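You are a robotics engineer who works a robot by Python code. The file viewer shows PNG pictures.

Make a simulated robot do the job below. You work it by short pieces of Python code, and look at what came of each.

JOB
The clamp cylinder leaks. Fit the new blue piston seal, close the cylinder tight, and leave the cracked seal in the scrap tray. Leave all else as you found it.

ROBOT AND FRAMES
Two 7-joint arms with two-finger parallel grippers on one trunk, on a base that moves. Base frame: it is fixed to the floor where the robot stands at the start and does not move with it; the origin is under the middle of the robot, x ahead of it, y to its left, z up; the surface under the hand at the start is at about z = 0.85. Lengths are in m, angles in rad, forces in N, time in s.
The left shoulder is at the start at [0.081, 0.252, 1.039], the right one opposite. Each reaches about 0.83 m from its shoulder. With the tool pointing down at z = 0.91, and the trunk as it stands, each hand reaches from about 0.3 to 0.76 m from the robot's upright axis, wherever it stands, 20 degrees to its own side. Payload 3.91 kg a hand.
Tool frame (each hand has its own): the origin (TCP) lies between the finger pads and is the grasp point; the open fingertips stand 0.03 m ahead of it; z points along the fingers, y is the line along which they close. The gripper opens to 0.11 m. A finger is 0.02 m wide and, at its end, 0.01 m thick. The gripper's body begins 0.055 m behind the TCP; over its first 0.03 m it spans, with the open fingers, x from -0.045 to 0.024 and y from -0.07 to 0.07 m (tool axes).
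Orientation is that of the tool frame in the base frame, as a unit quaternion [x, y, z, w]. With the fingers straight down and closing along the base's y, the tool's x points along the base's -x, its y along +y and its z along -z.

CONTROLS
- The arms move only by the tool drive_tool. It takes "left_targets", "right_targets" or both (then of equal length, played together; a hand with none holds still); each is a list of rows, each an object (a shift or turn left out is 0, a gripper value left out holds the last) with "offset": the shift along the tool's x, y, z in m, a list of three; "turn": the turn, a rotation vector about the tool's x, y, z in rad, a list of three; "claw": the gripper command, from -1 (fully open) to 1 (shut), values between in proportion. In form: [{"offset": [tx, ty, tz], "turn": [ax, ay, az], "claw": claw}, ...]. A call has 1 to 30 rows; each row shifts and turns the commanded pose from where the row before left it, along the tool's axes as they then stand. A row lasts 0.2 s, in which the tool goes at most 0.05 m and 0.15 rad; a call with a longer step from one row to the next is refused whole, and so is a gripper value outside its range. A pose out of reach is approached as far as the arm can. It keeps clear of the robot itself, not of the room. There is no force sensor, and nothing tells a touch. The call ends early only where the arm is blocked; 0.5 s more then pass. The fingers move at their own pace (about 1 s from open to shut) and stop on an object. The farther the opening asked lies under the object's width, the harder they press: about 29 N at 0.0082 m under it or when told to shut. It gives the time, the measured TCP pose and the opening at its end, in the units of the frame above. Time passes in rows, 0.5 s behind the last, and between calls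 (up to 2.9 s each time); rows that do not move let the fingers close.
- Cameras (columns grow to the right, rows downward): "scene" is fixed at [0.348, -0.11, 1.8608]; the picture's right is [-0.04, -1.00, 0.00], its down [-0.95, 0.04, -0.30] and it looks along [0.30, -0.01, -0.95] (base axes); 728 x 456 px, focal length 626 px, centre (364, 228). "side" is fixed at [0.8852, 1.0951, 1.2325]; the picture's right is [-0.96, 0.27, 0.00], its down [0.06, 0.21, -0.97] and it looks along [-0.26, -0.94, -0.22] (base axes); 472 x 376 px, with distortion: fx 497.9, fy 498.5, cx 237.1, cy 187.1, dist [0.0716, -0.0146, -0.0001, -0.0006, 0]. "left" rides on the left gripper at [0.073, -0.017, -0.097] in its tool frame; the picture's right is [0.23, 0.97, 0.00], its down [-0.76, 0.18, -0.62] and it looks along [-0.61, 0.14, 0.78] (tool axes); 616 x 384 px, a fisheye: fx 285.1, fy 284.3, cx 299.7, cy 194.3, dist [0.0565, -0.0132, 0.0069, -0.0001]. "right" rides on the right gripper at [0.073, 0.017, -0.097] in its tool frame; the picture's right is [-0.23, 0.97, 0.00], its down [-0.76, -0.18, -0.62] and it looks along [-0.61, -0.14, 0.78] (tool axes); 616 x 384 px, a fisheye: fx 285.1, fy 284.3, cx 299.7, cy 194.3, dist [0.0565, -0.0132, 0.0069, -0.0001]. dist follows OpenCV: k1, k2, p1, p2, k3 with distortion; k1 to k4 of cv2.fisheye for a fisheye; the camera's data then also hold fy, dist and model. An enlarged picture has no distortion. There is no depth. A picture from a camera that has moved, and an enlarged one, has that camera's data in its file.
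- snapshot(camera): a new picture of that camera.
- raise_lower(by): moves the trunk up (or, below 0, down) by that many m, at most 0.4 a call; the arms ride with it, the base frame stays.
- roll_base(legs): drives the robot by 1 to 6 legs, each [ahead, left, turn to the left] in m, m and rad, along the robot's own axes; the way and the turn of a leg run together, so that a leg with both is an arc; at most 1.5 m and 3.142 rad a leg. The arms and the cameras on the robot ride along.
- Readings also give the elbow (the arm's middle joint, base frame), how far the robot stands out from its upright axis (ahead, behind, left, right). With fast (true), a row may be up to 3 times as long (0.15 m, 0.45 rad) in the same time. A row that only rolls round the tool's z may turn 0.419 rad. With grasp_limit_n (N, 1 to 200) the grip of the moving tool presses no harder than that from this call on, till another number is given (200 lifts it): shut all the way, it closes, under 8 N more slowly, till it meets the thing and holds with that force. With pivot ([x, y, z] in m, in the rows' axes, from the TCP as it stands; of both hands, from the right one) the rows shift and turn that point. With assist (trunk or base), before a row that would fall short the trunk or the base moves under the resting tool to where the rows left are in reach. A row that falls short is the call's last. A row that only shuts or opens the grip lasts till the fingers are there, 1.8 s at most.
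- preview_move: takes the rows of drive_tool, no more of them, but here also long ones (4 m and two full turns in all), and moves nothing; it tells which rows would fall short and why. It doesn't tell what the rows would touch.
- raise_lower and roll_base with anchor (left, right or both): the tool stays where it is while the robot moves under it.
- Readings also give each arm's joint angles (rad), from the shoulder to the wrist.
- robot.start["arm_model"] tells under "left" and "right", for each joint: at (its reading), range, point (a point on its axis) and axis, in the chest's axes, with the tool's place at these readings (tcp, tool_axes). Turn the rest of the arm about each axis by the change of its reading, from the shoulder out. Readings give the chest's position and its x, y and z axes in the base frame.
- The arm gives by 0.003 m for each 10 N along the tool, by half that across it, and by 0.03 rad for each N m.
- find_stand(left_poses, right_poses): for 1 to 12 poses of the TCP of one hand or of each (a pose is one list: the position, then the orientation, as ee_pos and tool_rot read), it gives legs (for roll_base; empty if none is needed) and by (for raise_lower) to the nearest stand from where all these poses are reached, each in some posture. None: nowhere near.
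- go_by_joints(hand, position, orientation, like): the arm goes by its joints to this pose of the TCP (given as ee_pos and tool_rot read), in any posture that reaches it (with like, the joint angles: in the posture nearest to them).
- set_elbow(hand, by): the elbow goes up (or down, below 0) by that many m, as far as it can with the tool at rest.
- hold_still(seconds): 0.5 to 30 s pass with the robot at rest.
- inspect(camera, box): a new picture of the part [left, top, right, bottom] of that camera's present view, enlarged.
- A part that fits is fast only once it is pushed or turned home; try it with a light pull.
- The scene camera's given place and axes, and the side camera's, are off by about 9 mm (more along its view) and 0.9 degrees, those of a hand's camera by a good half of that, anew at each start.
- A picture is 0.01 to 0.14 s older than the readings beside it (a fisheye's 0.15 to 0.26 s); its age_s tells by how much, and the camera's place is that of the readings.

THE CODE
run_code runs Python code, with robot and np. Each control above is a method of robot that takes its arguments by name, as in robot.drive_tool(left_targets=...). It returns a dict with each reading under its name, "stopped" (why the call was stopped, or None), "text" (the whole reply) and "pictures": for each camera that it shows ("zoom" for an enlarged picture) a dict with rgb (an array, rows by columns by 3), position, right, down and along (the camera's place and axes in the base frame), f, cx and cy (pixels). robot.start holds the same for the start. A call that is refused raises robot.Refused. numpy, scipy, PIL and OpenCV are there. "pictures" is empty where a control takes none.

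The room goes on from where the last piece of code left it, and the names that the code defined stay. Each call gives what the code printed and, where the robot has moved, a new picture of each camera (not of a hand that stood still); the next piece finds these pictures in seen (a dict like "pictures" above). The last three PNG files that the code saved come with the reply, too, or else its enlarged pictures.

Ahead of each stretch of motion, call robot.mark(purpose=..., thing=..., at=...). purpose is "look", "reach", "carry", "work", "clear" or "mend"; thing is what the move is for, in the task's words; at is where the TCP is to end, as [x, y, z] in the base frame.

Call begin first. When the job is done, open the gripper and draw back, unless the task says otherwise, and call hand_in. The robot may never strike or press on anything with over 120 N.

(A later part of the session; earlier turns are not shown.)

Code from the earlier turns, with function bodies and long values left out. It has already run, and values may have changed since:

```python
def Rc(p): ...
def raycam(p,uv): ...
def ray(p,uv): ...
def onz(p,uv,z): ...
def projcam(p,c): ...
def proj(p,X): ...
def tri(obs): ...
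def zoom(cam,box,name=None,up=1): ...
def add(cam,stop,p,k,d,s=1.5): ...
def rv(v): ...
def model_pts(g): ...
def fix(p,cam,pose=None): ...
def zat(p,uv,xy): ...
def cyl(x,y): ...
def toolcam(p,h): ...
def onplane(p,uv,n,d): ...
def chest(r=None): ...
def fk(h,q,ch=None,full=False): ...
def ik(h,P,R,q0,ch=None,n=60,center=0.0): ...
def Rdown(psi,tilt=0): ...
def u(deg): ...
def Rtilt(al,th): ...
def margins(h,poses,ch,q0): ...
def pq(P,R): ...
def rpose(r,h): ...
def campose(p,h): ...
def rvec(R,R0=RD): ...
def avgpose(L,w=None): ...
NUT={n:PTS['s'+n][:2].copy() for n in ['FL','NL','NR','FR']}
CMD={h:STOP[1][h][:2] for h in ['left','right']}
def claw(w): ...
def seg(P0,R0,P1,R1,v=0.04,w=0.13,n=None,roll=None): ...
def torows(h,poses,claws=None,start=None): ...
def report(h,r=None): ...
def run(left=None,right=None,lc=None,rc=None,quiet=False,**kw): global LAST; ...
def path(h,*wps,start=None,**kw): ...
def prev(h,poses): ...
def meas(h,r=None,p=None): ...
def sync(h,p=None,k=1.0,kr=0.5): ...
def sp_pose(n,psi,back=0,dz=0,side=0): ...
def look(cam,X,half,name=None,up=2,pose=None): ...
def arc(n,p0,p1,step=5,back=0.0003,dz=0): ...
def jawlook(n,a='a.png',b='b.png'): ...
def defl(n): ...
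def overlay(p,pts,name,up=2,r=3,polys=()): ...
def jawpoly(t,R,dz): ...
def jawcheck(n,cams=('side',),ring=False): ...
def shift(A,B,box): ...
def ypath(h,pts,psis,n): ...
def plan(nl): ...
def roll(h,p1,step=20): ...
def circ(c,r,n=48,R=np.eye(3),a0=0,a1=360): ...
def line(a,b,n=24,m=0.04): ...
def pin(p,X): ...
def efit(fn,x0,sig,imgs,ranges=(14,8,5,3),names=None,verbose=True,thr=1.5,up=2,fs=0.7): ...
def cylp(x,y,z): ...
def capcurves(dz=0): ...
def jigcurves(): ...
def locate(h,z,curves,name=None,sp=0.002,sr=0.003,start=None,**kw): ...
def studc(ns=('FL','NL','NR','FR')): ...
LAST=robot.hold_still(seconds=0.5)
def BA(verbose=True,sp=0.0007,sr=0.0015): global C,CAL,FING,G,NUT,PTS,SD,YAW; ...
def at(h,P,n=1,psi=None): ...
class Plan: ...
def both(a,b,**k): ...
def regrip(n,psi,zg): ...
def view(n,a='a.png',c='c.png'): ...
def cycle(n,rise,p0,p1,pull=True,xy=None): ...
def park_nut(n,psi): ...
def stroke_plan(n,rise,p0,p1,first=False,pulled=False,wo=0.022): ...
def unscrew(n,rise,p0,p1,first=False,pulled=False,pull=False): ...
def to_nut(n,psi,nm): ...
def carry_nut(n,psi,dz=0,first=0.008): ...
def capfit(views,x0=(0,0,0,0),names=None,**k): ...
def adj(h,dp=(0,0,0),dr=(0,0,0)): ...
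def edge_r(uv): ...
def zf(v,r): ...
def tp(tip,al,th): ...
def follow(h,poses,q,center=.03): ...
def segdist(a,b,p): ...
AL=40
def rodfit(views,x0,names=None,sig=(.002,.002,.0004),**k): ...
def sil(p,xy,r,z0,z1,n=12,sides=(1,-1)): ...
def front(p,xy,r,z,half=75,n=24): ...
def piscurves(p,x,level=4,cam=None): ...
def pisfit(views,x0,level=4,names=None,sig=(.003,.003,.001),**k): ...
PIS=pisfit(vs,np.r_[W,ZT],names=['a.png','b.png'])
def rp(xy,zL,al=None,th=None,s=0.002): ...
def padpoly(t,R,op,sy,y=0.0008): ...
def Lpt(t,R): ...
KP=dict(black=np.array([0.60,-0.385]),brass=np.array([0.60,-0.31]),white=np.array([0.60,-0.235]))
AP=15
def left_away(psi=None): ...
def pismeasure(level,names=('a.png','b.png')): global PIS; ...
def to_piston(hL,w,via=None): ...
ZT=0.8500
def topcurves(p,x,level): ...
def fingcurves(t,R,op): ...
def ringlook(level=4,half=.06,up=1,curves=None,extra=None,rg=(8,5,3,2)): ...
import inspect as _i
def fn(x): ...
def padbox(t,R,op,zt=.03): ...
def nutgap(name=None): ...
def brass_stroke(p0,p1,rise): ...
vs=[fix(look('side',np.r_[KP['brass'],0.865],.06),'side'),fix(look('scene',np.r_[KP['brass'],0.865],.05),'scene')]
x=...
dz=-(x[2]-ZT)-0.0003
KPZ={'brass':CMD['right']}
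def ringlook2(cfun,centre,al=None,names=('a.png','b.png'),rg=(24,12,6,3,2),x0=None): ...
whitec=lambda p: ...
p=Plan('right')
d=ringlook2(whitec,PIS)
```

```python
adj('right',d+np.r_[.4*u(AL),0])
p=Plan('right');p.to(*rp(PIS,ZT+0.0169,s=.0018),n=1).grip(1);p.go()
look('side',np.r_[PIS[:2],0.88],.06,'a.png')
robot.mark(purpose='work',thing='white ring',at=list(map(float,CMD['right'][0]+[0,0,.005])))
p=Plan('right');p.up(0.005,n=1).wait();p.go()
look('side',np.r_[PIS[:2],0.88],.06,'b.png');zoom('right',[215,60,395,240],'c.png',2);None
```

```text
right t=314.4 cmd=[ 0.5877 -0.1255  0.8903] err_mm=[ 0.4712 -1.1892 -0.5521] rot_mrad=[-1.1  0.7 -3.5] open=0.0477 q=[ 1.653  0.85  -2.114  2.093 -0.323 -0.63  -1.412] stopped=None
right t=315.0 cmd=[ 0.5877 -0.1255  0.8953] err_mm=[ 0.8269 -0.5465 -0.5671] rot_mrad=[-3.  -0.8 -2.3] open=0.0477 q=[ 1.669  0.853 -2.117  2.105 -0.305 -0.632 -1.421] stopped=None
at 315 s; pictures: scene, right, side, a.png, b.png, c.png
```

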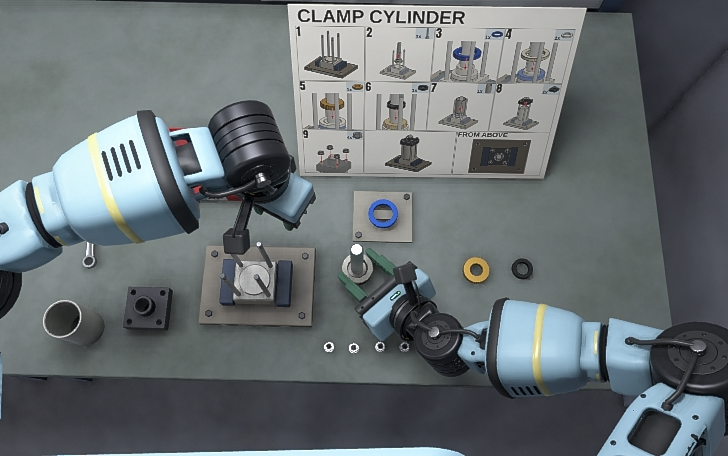

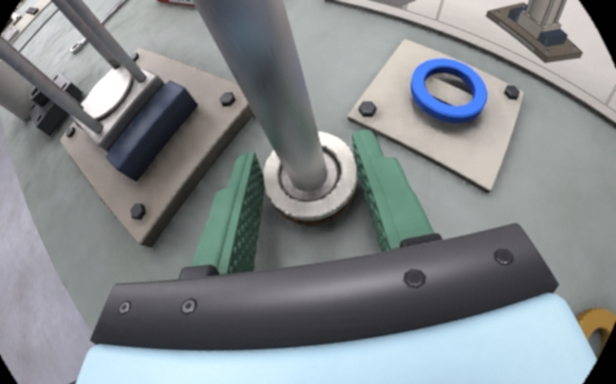

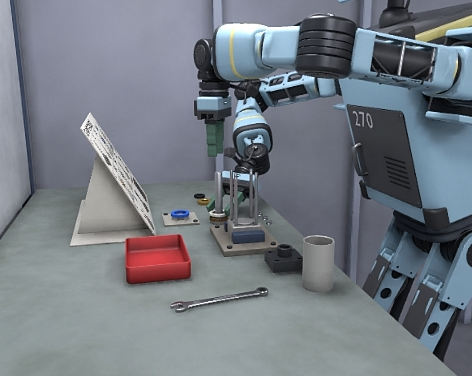

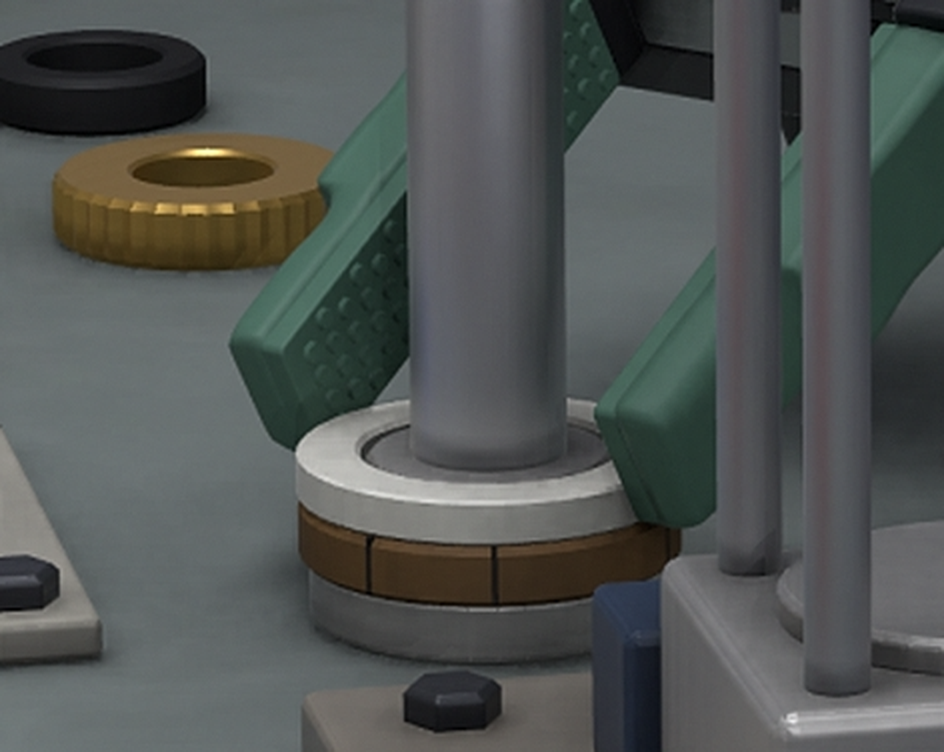

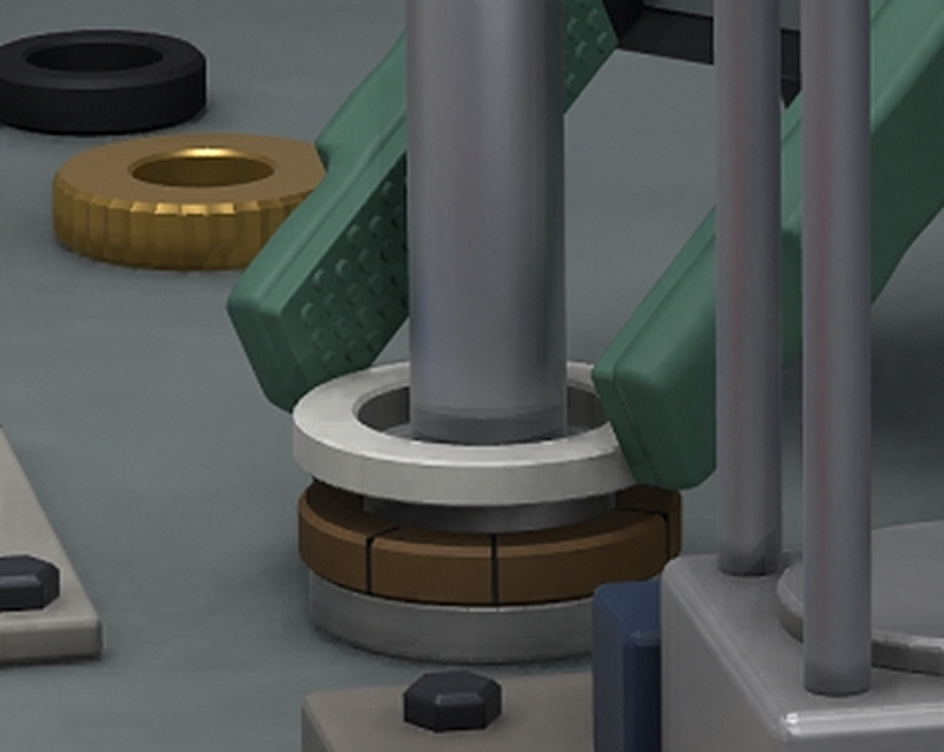

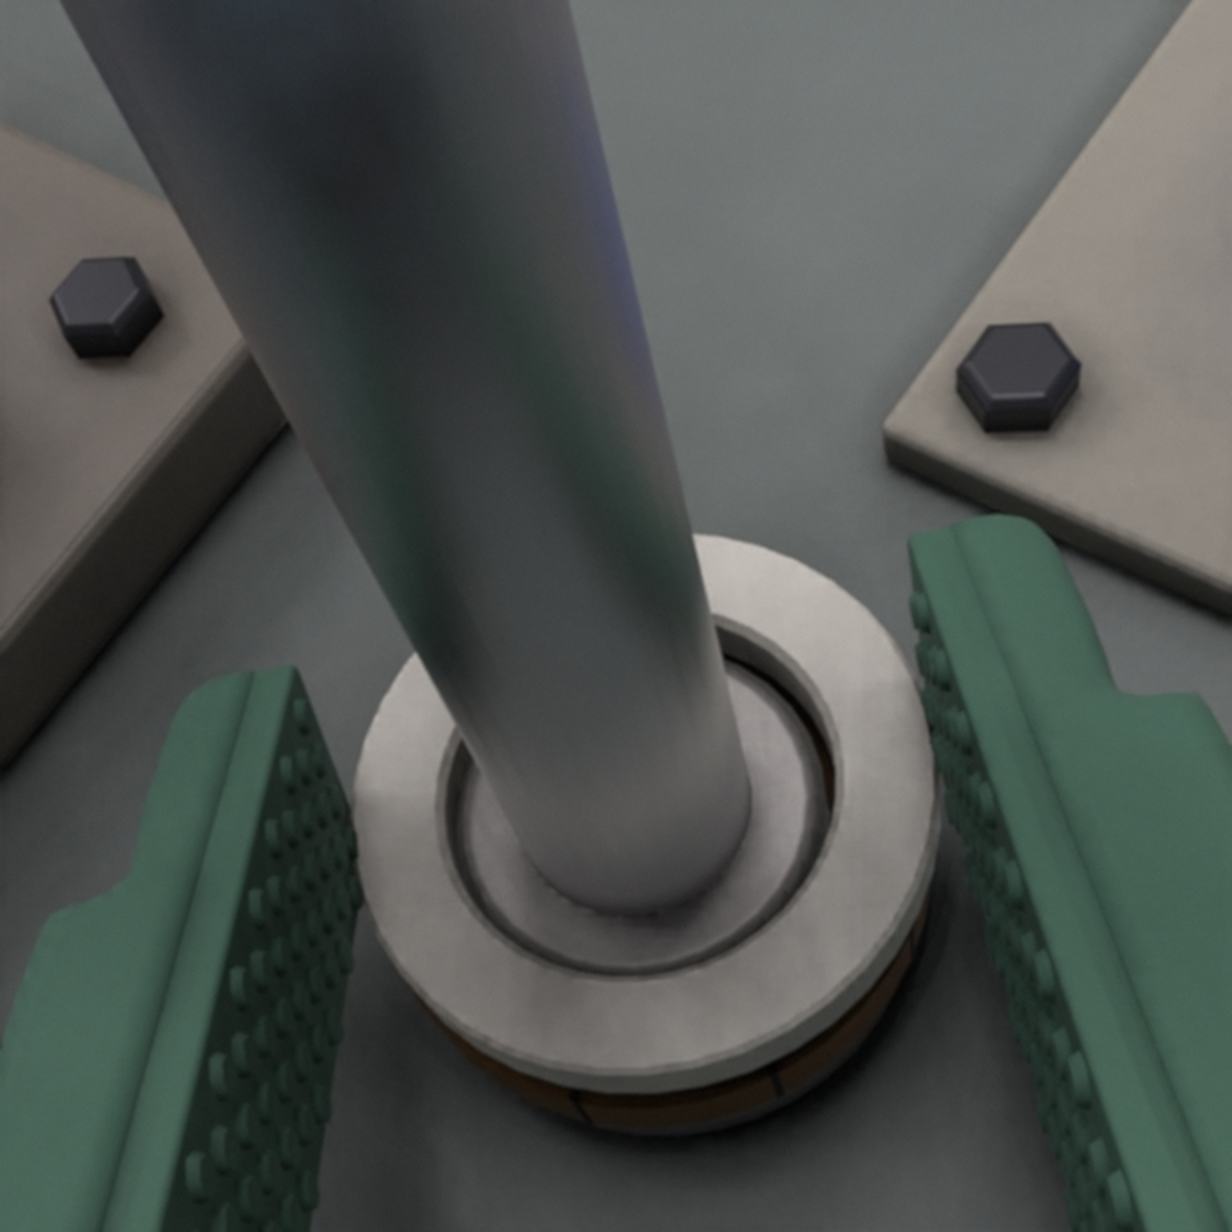

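```python
KP['white']=np.array([0.60,-0.232])
hL=Lpt(*CMD['right'])[2]-ZT
p=Plan('right');p.up(0.145-hL,v=0.032)
p.to(*rp([0.603,-0.175],ZT+0.135,31)).to(*rp(KP['white']+[0,.004],ZT+0.06,AP)).to(*rp(KP['white'],ZT+0.007,AP),v=.028).wait()
prev('right',p.P)
robot.mark(purpose='carry',thing='white ring',at=list(map(float,p.P[-1][0])))
p.go()
def ringpos(xy,z,ro,ri,h,rb=None,names=('a.png',None),sig=(.004,.004,.003),rg=(14,8,5,3)):
    vs=[fix(look('side',np.r_[xy,z+.005],.06),'side'),fix(look('scene',np.r_[xy,z+.005],.05),'scene')]
    x=efit(lambda x:[(vs[0],[front(vs[0],x[:2],rb or ro,x[2]+.0003,50)]+sil(vs[0],x[:2],rb or ro,x[2]+.001,x[2]+h-.001,4)),(vs[1],[circ(x+[0,0,h],ro),circ(x+[0,0,h],ri)])],np.r_[xy,z],sig,vs,names=list(names),ranges=rg)
    print('ring bottom centre',x);return x
x=ringpos(KP['white'],ZT+.006,.0240,.0172,.006,.02455,names=('a.png','b.png'))
```

```text
right preview: every row is in reach
right t=317.8 cmd=[ 0.5815 -0.237   0.8804] err_mm=[ 1.3089  0.0187 -1.4442] rot_mrad=[ 3.3 -0.6  1.6] open=0.0477 q=[ 1.625  1.025 -2.173  2.18  -0.367 -0.948 -1.236] stopped=None
efit inliers 40 of 81 / 128
ring bottom centre [ 0.6002 -0.2325  0.8553]
at 318 s; pictures: scene, right, side, a.png, b.png
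```

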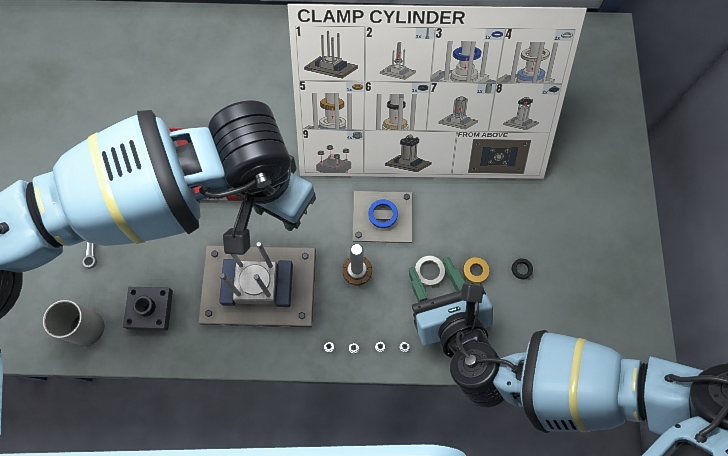

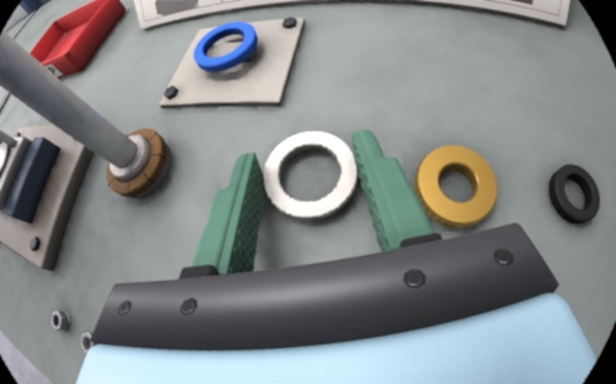

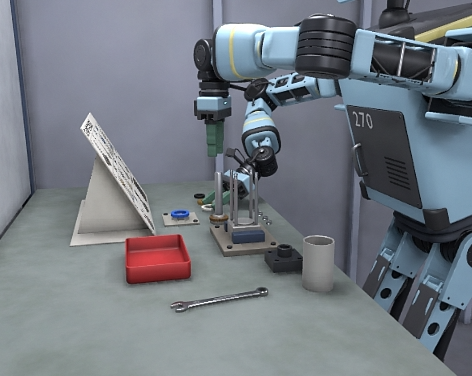

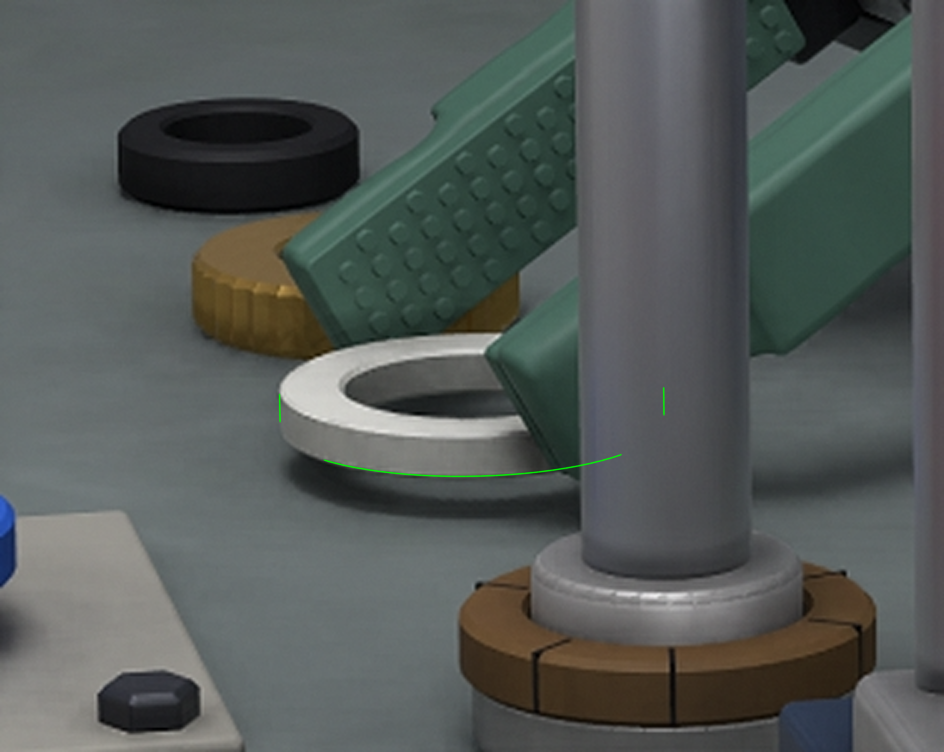

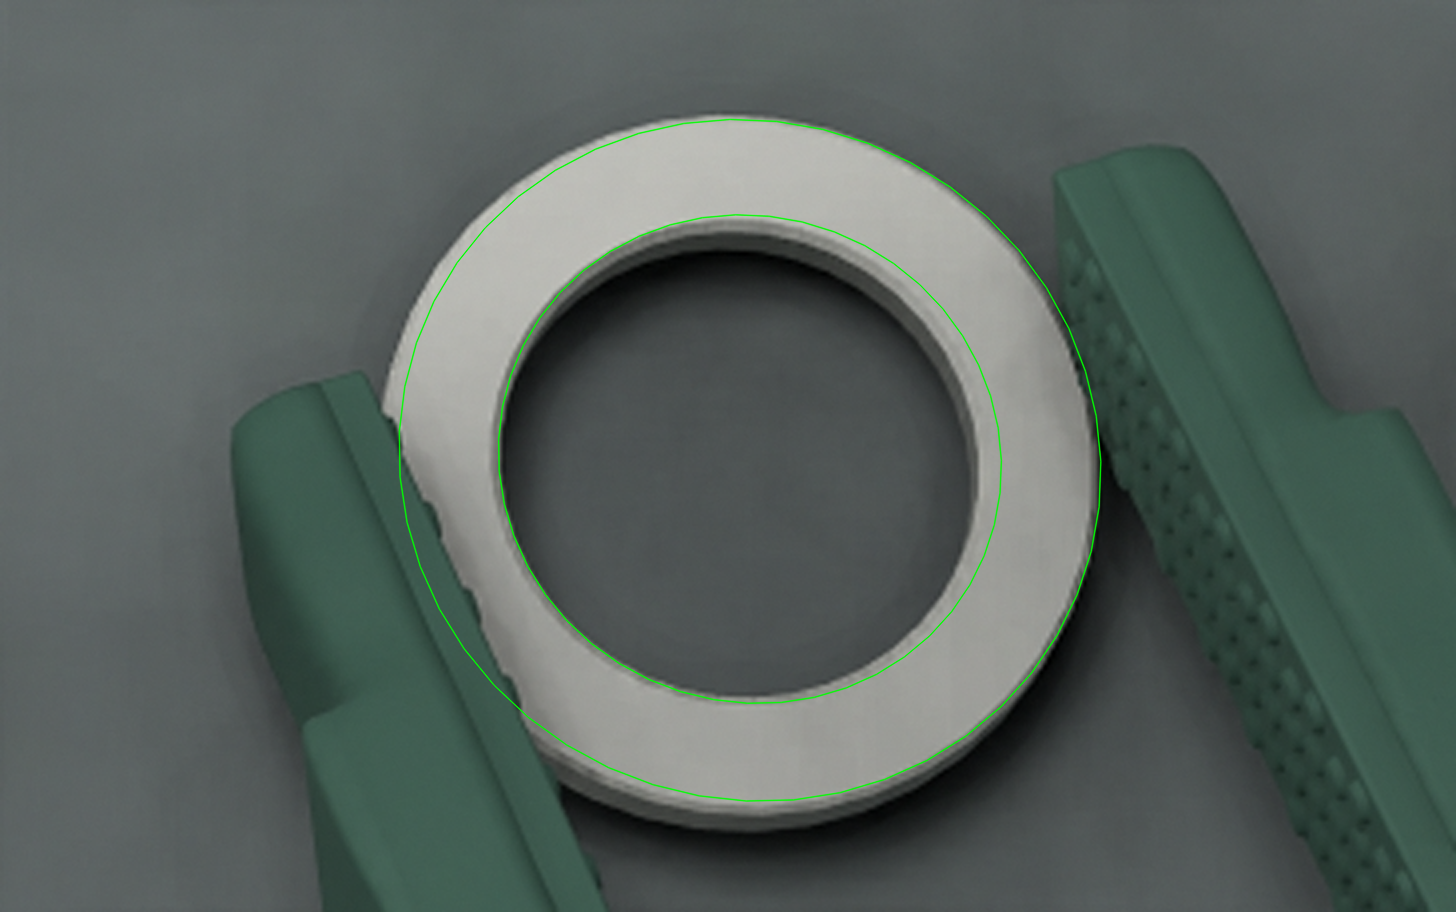

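```python
p=Plan('right');p.up(-0.0054,n=2).grip(claw(0.061));p.go()
KPZ['white']=CMD['right']
pismeasure(1,names=(None,None))
robot.mark(purpose='reach',thing='cracked seal',at=list(map(float,rp(PIS,ZT+.009)[0])))
p=Plan('right');p.up(0.018,n=1).to(*rp(PIS[:2]+[-.04,-.06],ZT+.032,31),c=claw(0.064)).to(*rp(PIS,ZT+.016,s=-.03),n=2).to(*rp(PIS,ZT+.0095),n=2).wait();p.go()
sealc=lambda p:sil(p,PIS[:2],.010,ZT+.04,ZT+.09,16)+[front(p,PIS[:2],.0238,ZT+.0162,130,40)]
d=ringlook2(sealc,PIS)
```

```text
right t=318.7 cmd=[ 0.5815 -0.237   0.875 ] err_mm=[ 1.1955 -0.8417 -1.5875] rot_mrad=[ 4.2 -0.5 -0. ] open=0.0616 q=[ 1.611  1.018 -2.171  2.166 -0.38  -0.948 -1.225] stopped=None
efit inliers 101 of 155 / 160
piston [ 0.6027 -0.1131  0.85  ] moved mm [ 0.1279 -0.0442  0.0466]
right t=320.7 cmd=[ 0.588  -0.1254  0.8829] err_mm=[ 1.6244  1.1942 -0.5395] rot_mrad=[-0.3 -0.2 -2.9] open=0.0638 q=[ 1.634  0.84  -2.105  2.075 -0.342 -0.628 -1.401] stopped=None
efit inliers 30 of 42 / 72
efit inliers 49 of 53 / 62
cmd   h 9.50 s 2.00 left 0.00
hand  h 6.69 s 3.08 left 0.85
side  h 9.00 s 3.92 left 0.56
comb  h 8.66 s 2.10 left 0.67  side lateral resid -1.12
comb-cmd mm [-0.3543  0.5743 -0.8359] rot [ 0.4671  0.4712 -1.4547]
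at 321 s; pictures: scene, right, side, a.png, b.png
```

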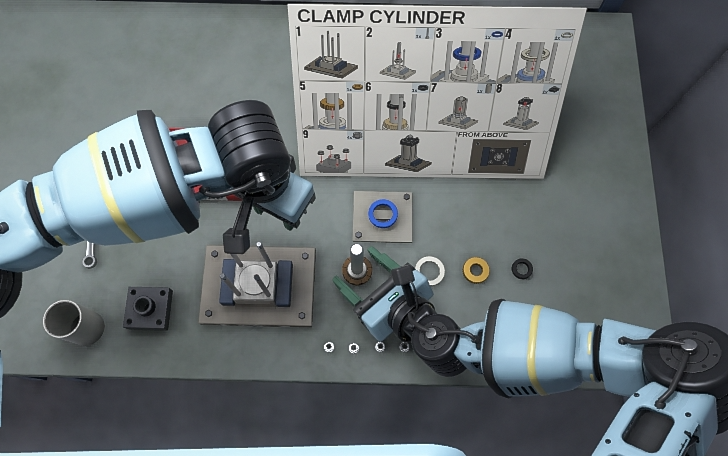

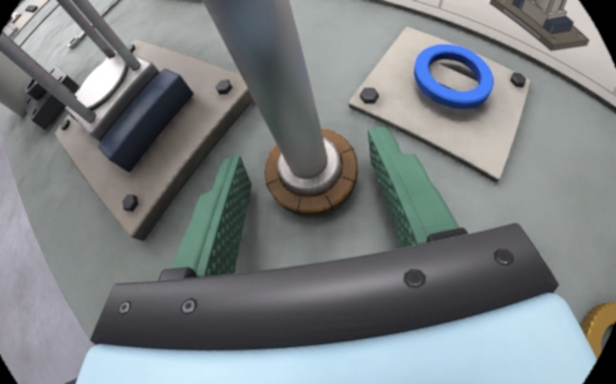

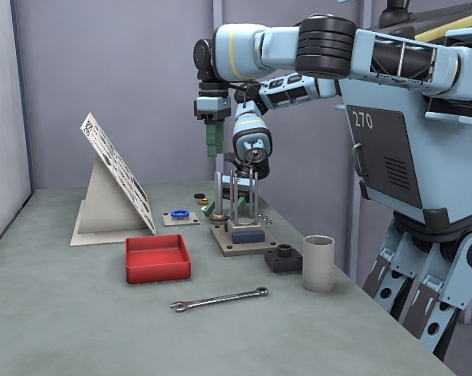

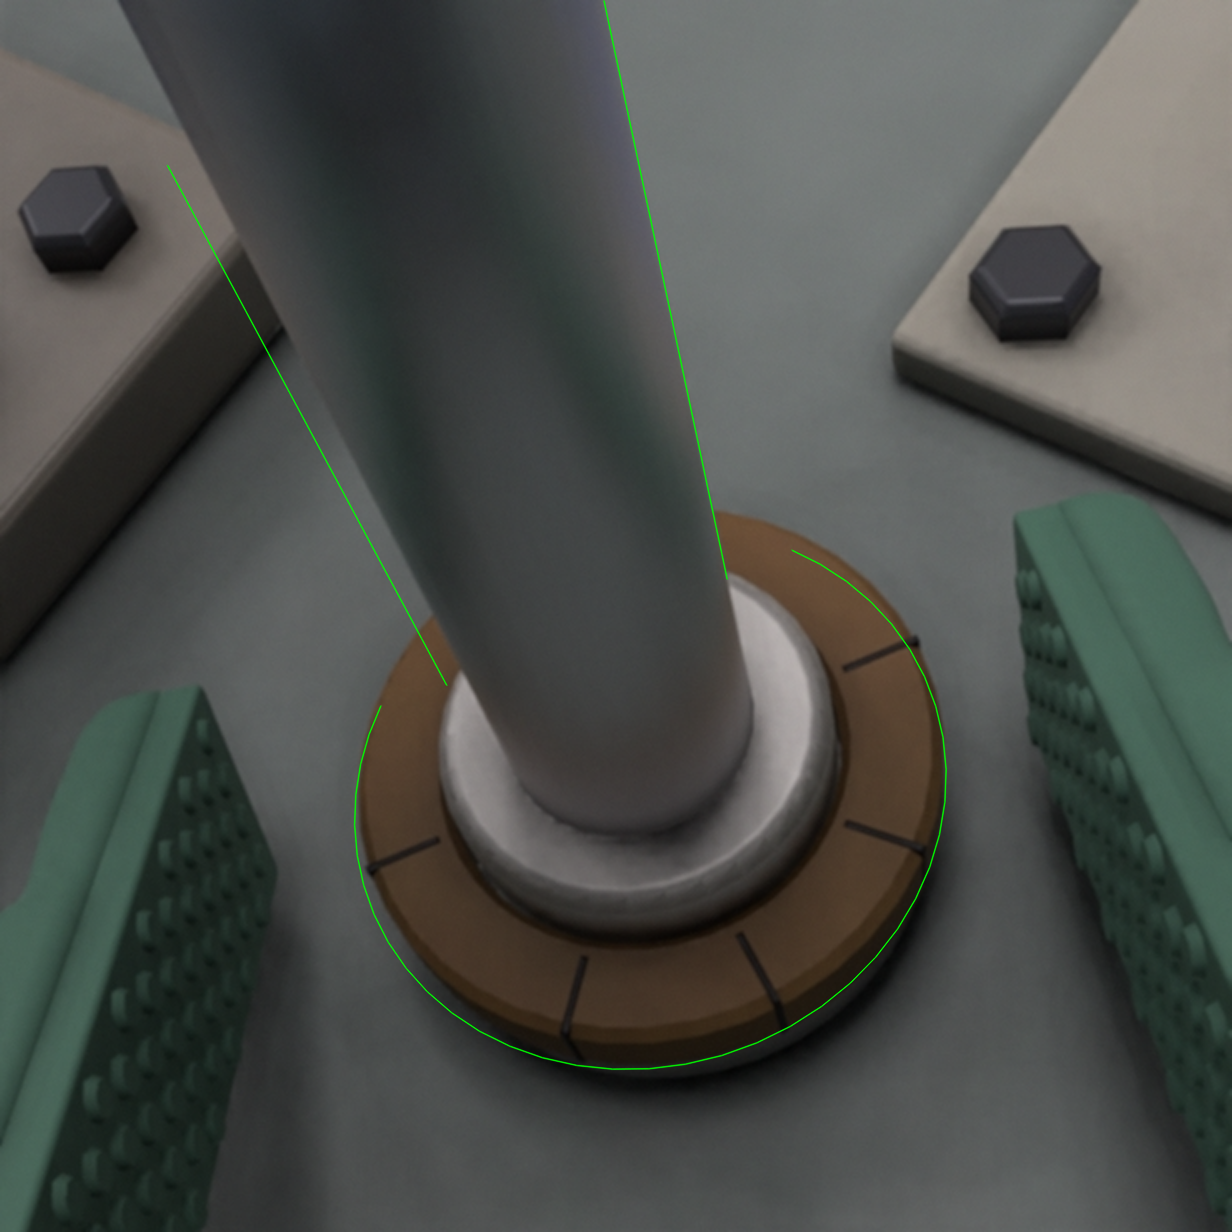

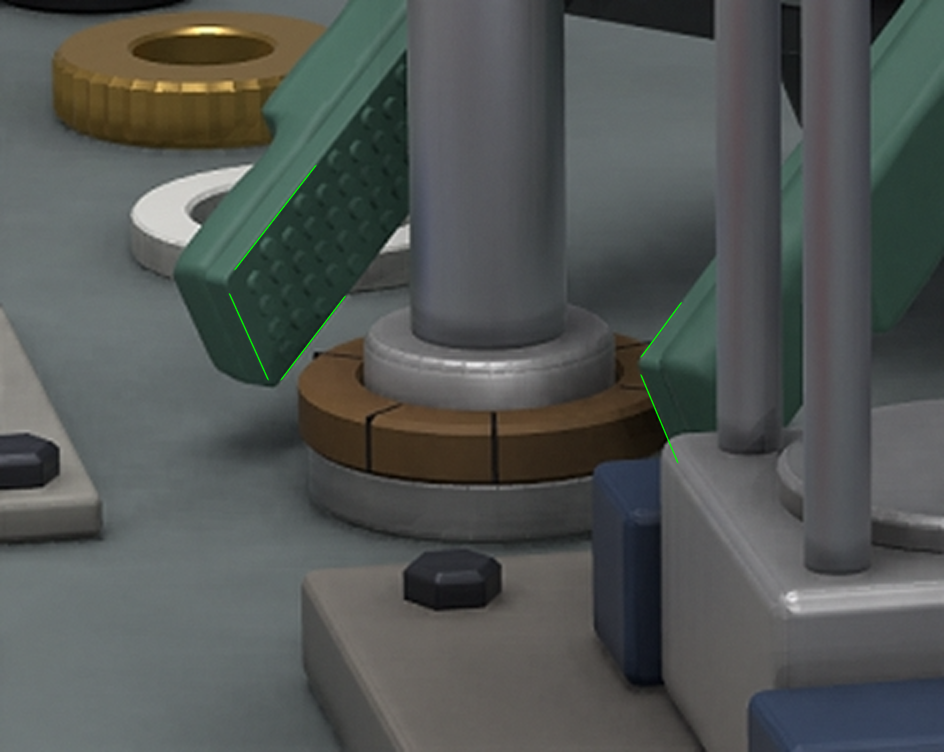

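```python
p=Plan('right');p.to(CMD['right'][0]+np.r_[.0008*u(AL),0],n=1,c=1).grip(1);p.go()
robot.mark(purpose='work',thing='cracked seal',at=list(map(float,CMD['right'][0]+[0,0,.005])))
p=Plan('right');p.up(0.005,n=1).wait();p.go()
look('side',np.r_[PIS[:2],0.87],.06,'b.png');zoom('right',[215,60,395,240],'c.png',2);None
```

```text
right t=321.7 cmd=[ 0.5886 -0.1249  0.8829] err_mm=[ 0.7768  0.9819 -0.4527] rot_mrad=[-0.5 -0.4 -3.2] open=0.0478 q=[ 1.634  0.838 -2.105  2.075 -0.34  -0.632 -1.403] stopped=None
right t=322.4 cmd=[ 0.5886 -0.1249  0.8879] err_mm=[ 0.2699 -0.0843 -0.9463] rot_mrad=[ 0.8 -1.4 -5. ] open=0.0478 q=[ 1.646  0.845 -2.108  2.089 -0.328 -0.635 -1.41 ] stopped=None
at 322 s; pictures: scene, right, side, b.png, c.png
```

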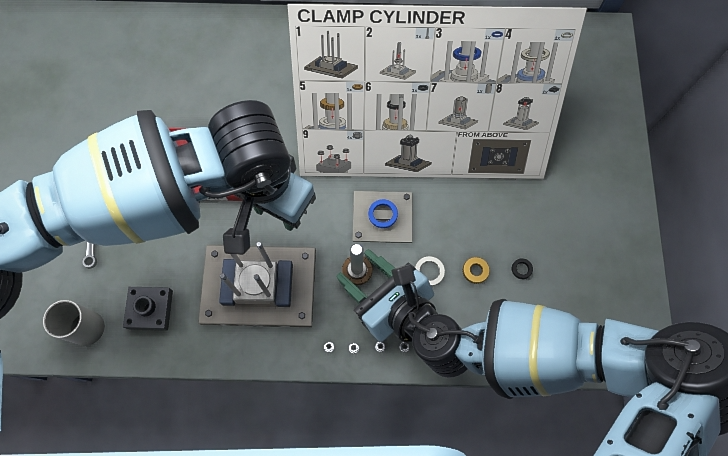

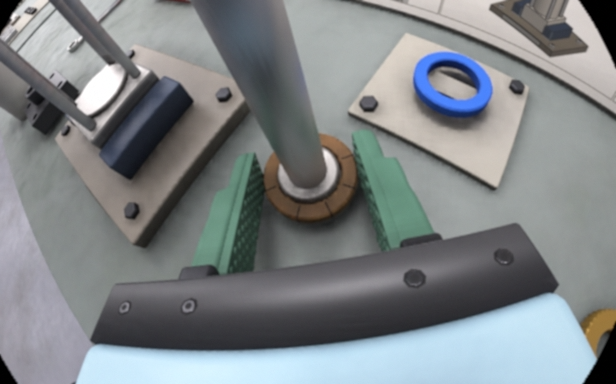

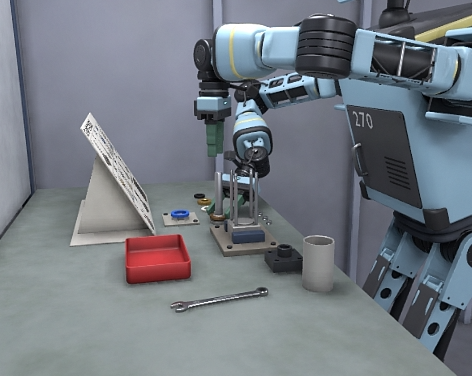

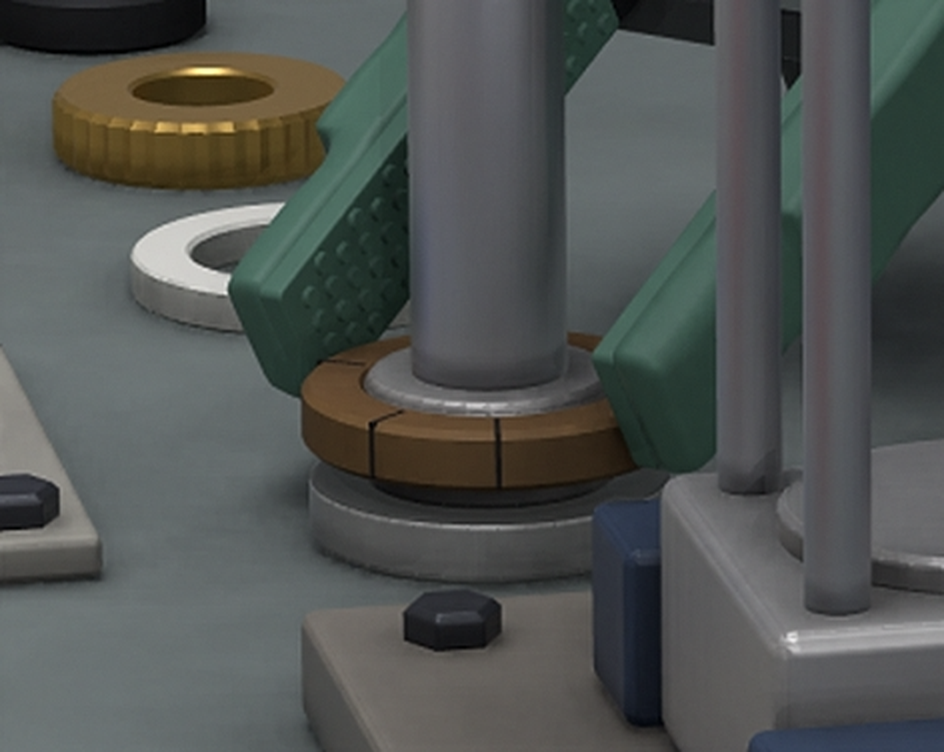

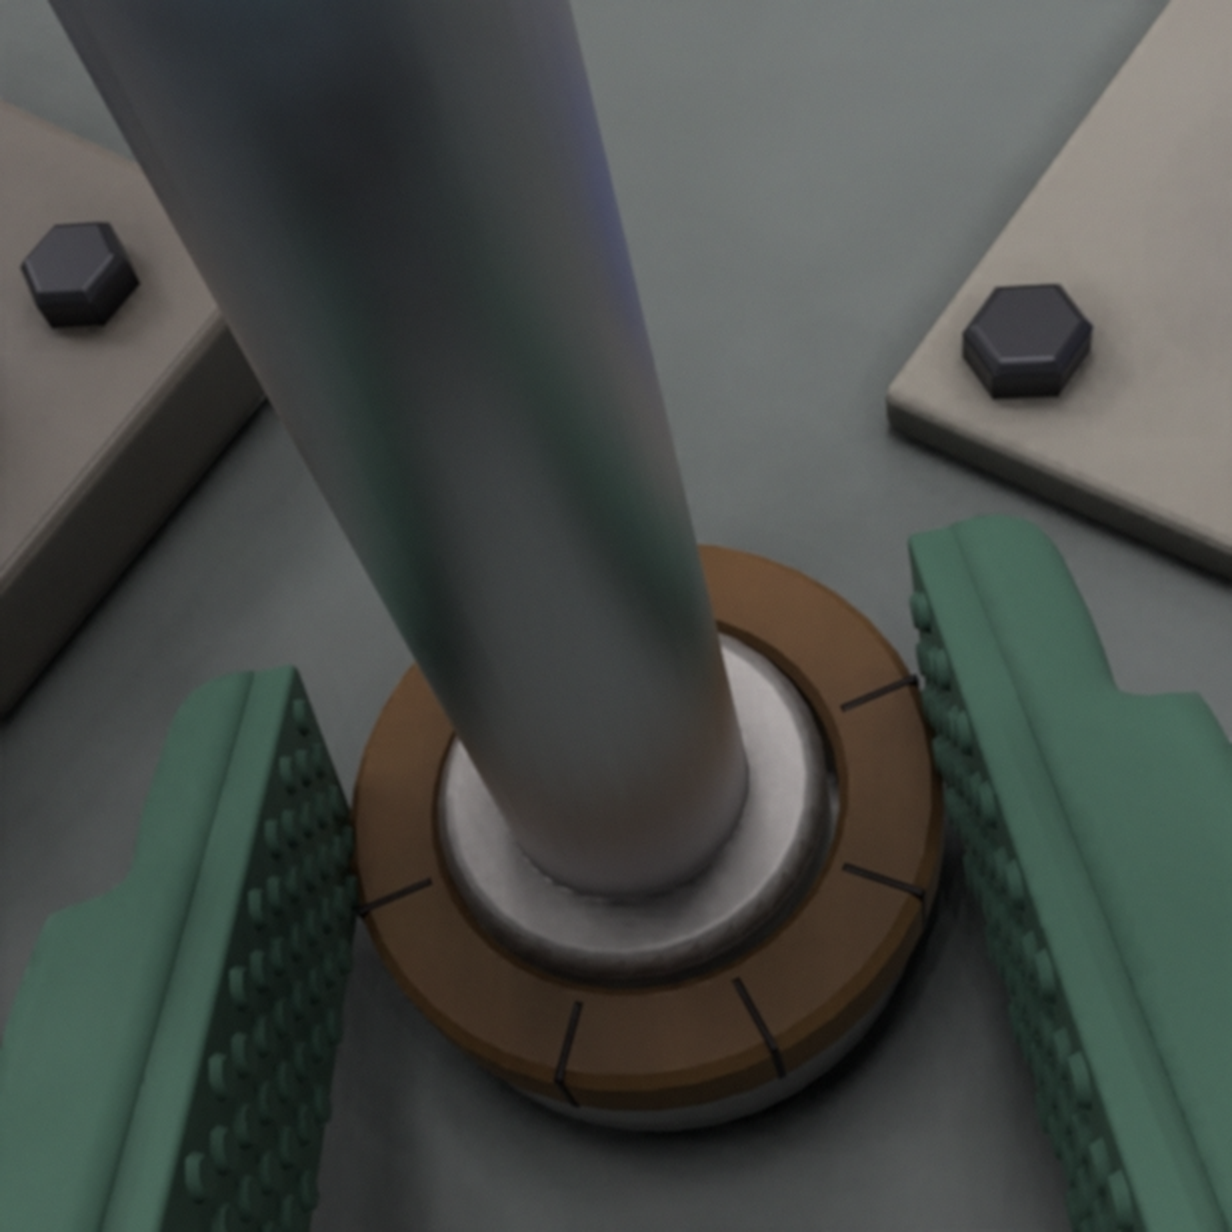

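```python
zs=zoom('side',[60,100,220,300],'a.png',2);zc=zoom('scene',[130,0,450,200],'b.png',2)
print(zs['rgb'].shape,zc['rgb'].shape)
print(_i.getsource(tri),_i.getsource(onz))
```

```text
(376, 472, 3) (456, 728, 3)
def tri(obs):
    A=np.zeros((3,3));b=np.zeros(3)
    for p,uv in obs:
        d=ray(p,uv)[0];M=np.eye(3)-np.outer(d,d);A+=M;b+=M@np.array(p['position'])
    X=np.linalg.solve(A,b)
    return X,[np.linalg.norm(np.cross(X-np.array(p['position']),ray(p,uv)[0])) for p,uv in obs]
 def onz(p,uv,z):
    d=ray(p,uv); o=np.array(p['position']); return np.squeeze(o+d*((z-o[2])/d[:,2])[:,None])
at 322 s; pictures: a.png, b.png
```

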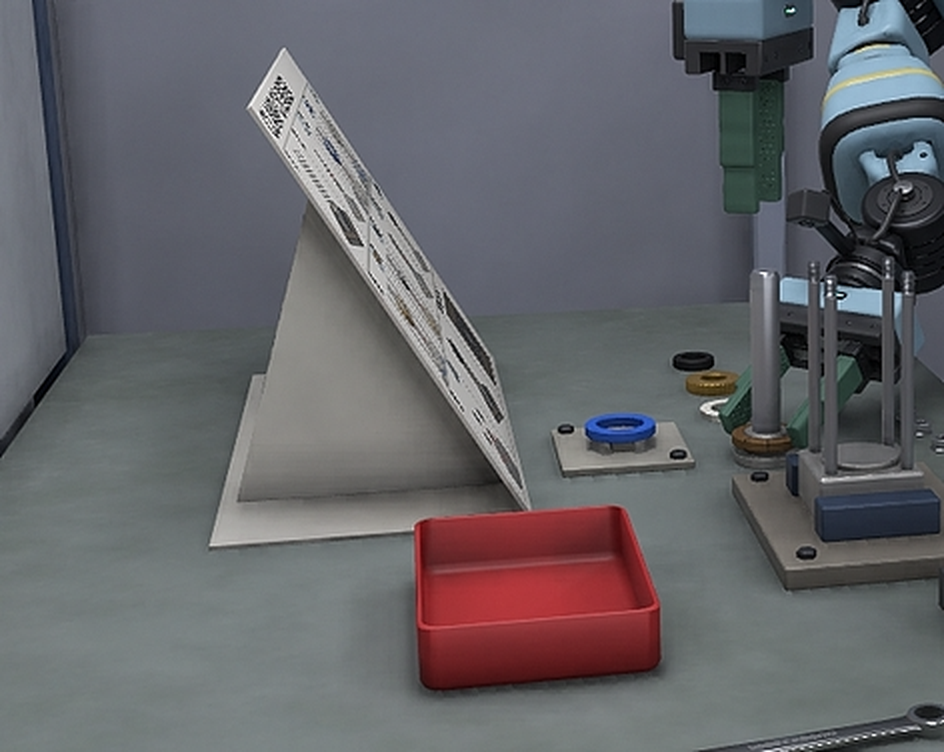

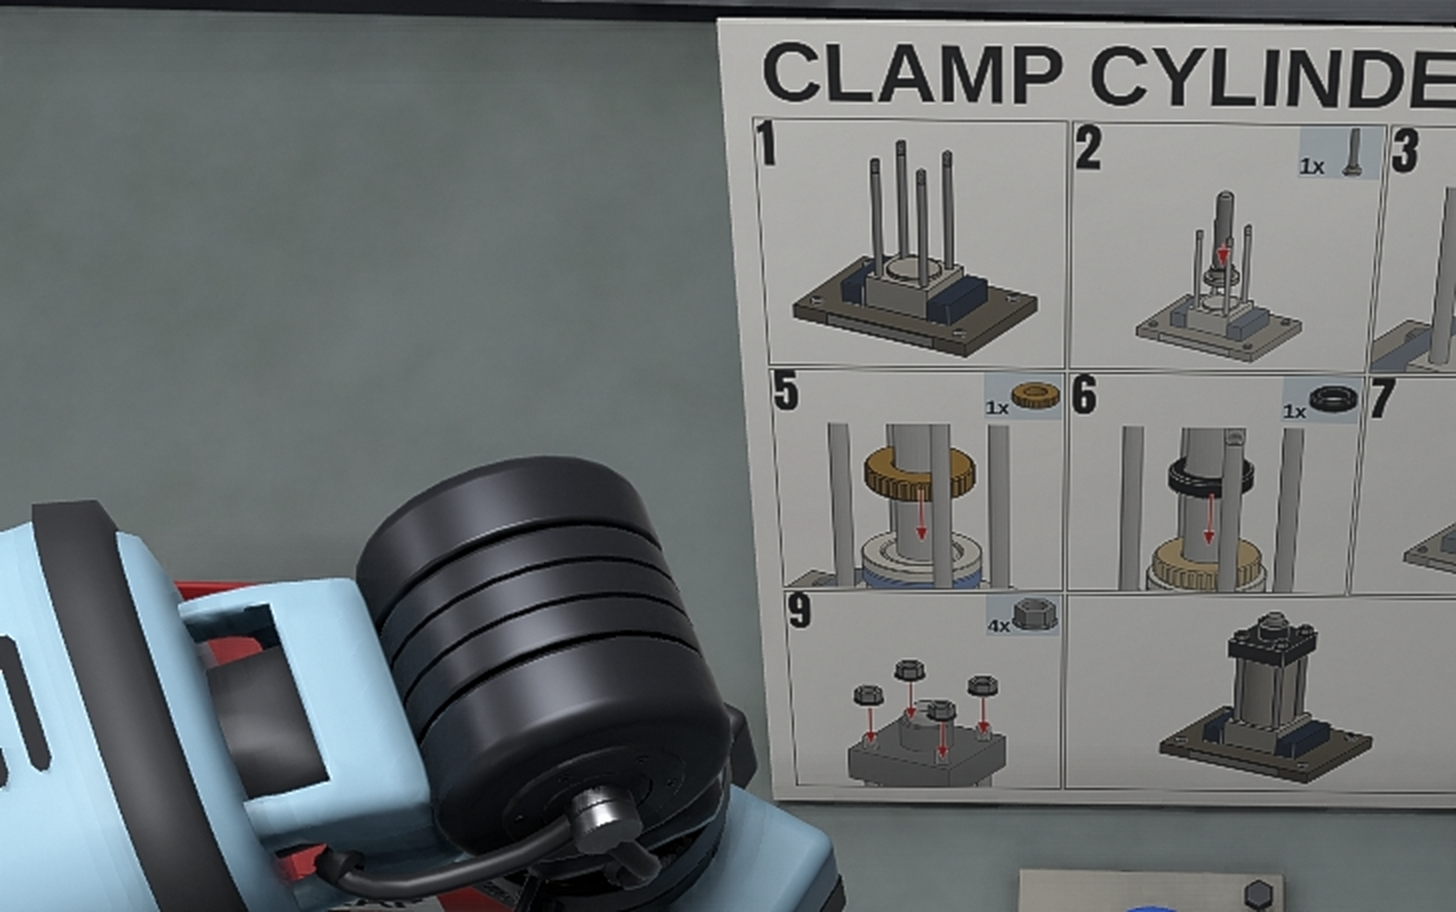

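```python
ps,pc=fix(zs,'side'),fix(zc,'scene')
SB,e1=tri([(ps,np.array([528,507])/2),(pc,np.array([775,800])/2)]);ST,e2=tri([(ps,np.array([249,105])/2),(pc,np.array([718,18])/2)])
print(SB,e1,ST,e2)
TR=[onz(ps,np.array(q)/2,0.885) for q in [(415,522),(623,505),(661,607),(417,629)]];print(np.array(TR))
print('rim z check',onz(ps,np.array([420,689])/2,.85),onz(ps,np.array([662,668])/2,.85))
def handpts(t,R,op):
    g=lambda xs,ys,zs:np.array([[a,b,c] for a in xs for b in ys for c in zs])
    f=[g([-.01,0,.01],[s*op/2,s*(op/2+.011)],np.linspace(.005,.03,4)) for s in(1,-1)]+[g([-.011,0,.011],[s*op/2,s*(op/2+.016)],np.linspace(-.055,.005,8)) for s in(1,-1)]
    b=[g(np.linspace(-.045,.024,4),np.linspace(-.07,.07,8),np.linspace(-.055,-.115,4)),g([.055,.095],[-.003,.037],[-.08,-.125]),g([-.045,.045],[-.045,.045],np.linspace(-.115,-.26,6))]
    return t+np.vstack(f+b)@R.T
def clear(poses,op):
    nS=np.cross(ST-SB,[0,1,0]);nS/=np.linalg.norm(nS);nS*=-np.sign(nS[0])
    out=dict(sheet=1,rods=1,pis=1,tray=1,table=1)
    for t,R in poses:
        Q=handpts(t,R,op)
        dS=np.hypot(np.maximum((Q-SB)@nS,0),np.maximum(Q[:,1]-SB[1],0));out['sheet']=min(out['sheet'],dS.min())
        for n in NUT: out['rods']=min(out['rods'],np.hypot(np.linalg.norm(Q[:,:2]-NUT[n][:2],axis=1),np.maximum(Q[:,2]-1.016,0)).min()-.004)
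        out['pis']=min(out['pis'],np.hypot(np.linalg.norm(Q[:,:2]-PIS[:2],axis=1),np.maximum(Q[:,2]-.984,0)).min()-.01)
        for i in range(4):
            a,b=TR[i][:2],TR[(i+1)%4][:2];k=np.clip((Q[:,:2]-a)@(b-a)/((b-a)@(b-a)),0,1)
            out['tray']=min(out['tray'],np.hypot(np.linalg.norm(Q[:,:2]-a-k[:,None]*(b-a),axis=1),np.maximum(Q[:,2]-.885,0)).min()-.003)
        out['table']=min(out['table'],Q[:,2].min()-ZT)
    print({k:round(v*1e3,1) for k,v in out.items()})
for xy,al in[((.782,.10),60),((.79,.12),60),((.79,.125),65),((.785,.12),70)]:
    print(xy,al);clear([tp([*xy,z],al,42) for z in(.868,.9,.93)],.058)
print(LAST['left_elbow'] if 'left_elbow' in LAST else [k for k in LAST if 'elbow' in k])
```

```text
[ 0.7745 -0.0195  0.8608] [np.float64(0.0027689219643574317), np.float64(0.00276892196435765)] [ 0.925  -0.0238  1.1155] [np.float64(4.774987026724722e-05), np.float64(4.7749870267195845e-05)]
[[0.8487 0.059  0.885 ]
 [0.73   0.0612 0.885 ]
 [0.7372 0.2257 0.885 ]
 [0.8566 0.2219 0.885 ]]
rim z check [0.8565 0.2134 0.85  ] [0.7365 0.2204 0.85  ]
(0.782, 0.1) 60
{'sheet': np.float64(6.3), 'rods': np.float64(48.1), 'pis': np.float64(71.7), 'tray': np.float64(-2.2), 'table': np.float64(11.3)}
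(0.79, 0.12) 60
{'sheet': np.float64(16.3), 'rods': np.float64(59.0), 'pis': np.float64(87.2), 'tray': np.float64(0.4), 'table': np.float64(11.3)}
(0.79, 0.125) 65
{'sheet': np.float64(13.5), 'rods': np.float64(64.6), 'pis': np.float64(89.8), 'tray': np.float64(0.9), 'table': np.float64(11.3)}
(0.785, 0.12) 70
{'sheet': np.float64(7.1), 'rods': np.float64(66.6), 'pis': np.float64(89.2), 'tray': np.float64(-2.3), 'table': np.float64(11.3)}
[0.5013, 0.273, 1.2703]
at 322 s; pictures: none, as the robot has not moved
```

```python
def traypath(xy,al,th,z=.868):
    hL=Lpt(*CMD['right'])[2]-ZT
    p=Plan('right');p.up(0.145-hL,v=0.035)
    p.to(*tp([0.69,-0.045,0.995],(al+AL)/2+3,54)).to(*tp([xy[0]-.025,xy[1]-.035,0.945],al,th+2)).to(*tp([*xy,z],al,th),v=.03)
    return p
for xy,al,th in[((.80,.13),55,42),((.80,.135),50,40),((.80,.13),45,42),((.80,.13),50,35),((.797,.125),55,36),((.80,.13),40,40)]:
    p=traypath(xy,al,th);print(xy,al,th);clear(p.P[5:],.056);prev('right',p.P)
```

```text
(0.8, 0.13) 55 42
{'sheet': np.float64(25.6), 'rods': np.float64(25.3), 'pis': np.float64(18.4), 'tray': np.float64(9.4), 'table': np.float64(11.3)}
right preview: right hand would fall short: row 10, 11, 12 (row 10: the arm would meet the other arm; short by 0.012 m and 0.017 rad; the last pose is in reach with the trunk moved by -0.25 m; with assist the robot looks for a place from which the rows are in reach)
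(0.8, 0.135) 50 40
{'sheet': np.float64(36.3), 'rods': np.float64(15.8), 'pis': np.float64(19.7), 'tray': np.float64(10.1), 'table': np.float64(11.6)}
right preview: right hand would fall short: row 10, 11, 12, 13, 14, 15 (row 10: the arm would meet the other arm; short by 0.032 m and 0.035 rad; the last pose is in reach with the trunk moved by -0.25 m; with assist the robot looks for a place from which the rows are in reach)
(0.8, 0.13) 45 42
{'sheet': np.float64(37.6), 'rods': np.float64(7.7), 'pis': np.float64(18.9), 'tray': np.float64(9.1), 'table': np.float64(11.3)}
right preview: right hand would fall short: row 10, 11, 12, 13, 14, 15 (row 10: the arm would meet the other arm; short by 0.029 m and 0.035 rad; the last pose is in reach with the trunk moved by -0.25 m; with assist the robot looks for a place from which the rows are in reach)
(0.8, 0.13) 50 35
{'sheet': np.float64(36.1), 'rods': np.float64(19.5), 'pis': np.float64(19.7), 'tray': np.float64(12.4), 'table': np.float64(12.3)}
right preview: right hand would fall short: row 10, 11, 12, 14, 15 (row 10: the arm would meet the other arm; short by 0.036 m and 0.052 rad; the last pose is in reach with the trunk moved by -0.15 m; with assist the robot looks for a place from which the rows are in reach)
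(0.797, 0.125) 55 36
{'sheet': np.float64(27.3), 'rods': np.float64(25.9), 'pis': np.float64(18.4), 'tray': np.float64(9.3), 'table': np.float64(12.1)}
right preview: right hand would fall short: row 10, 11, 12 (row 10: the arm would meet the other arm; short by 0.024 m and 0.035 rad; the last pose is in reach with the trunk moved by -0.25 m; with assist the robot looks for a place from which the rows are in reach)
(0.8, 0.13) 40 40
{'sheet': np.float64(43.5), 'rods': np.float64(6.5), 'pis': np.float64(18.8), 'tray': np.float64(10.8), 'table': np.float64(11.6)}
right preview: right hand would fall short: row 10, 11, 12, 13, 14, 15 (row 10: the arm would meet the other arm; short by 0.035 m and 0.035 rad; the last pose is in reach with the trunk moved by -0.25 m; with assist the robot looks for a place from which the rows are in reach)
at 322 s; pictures: scene, side
```

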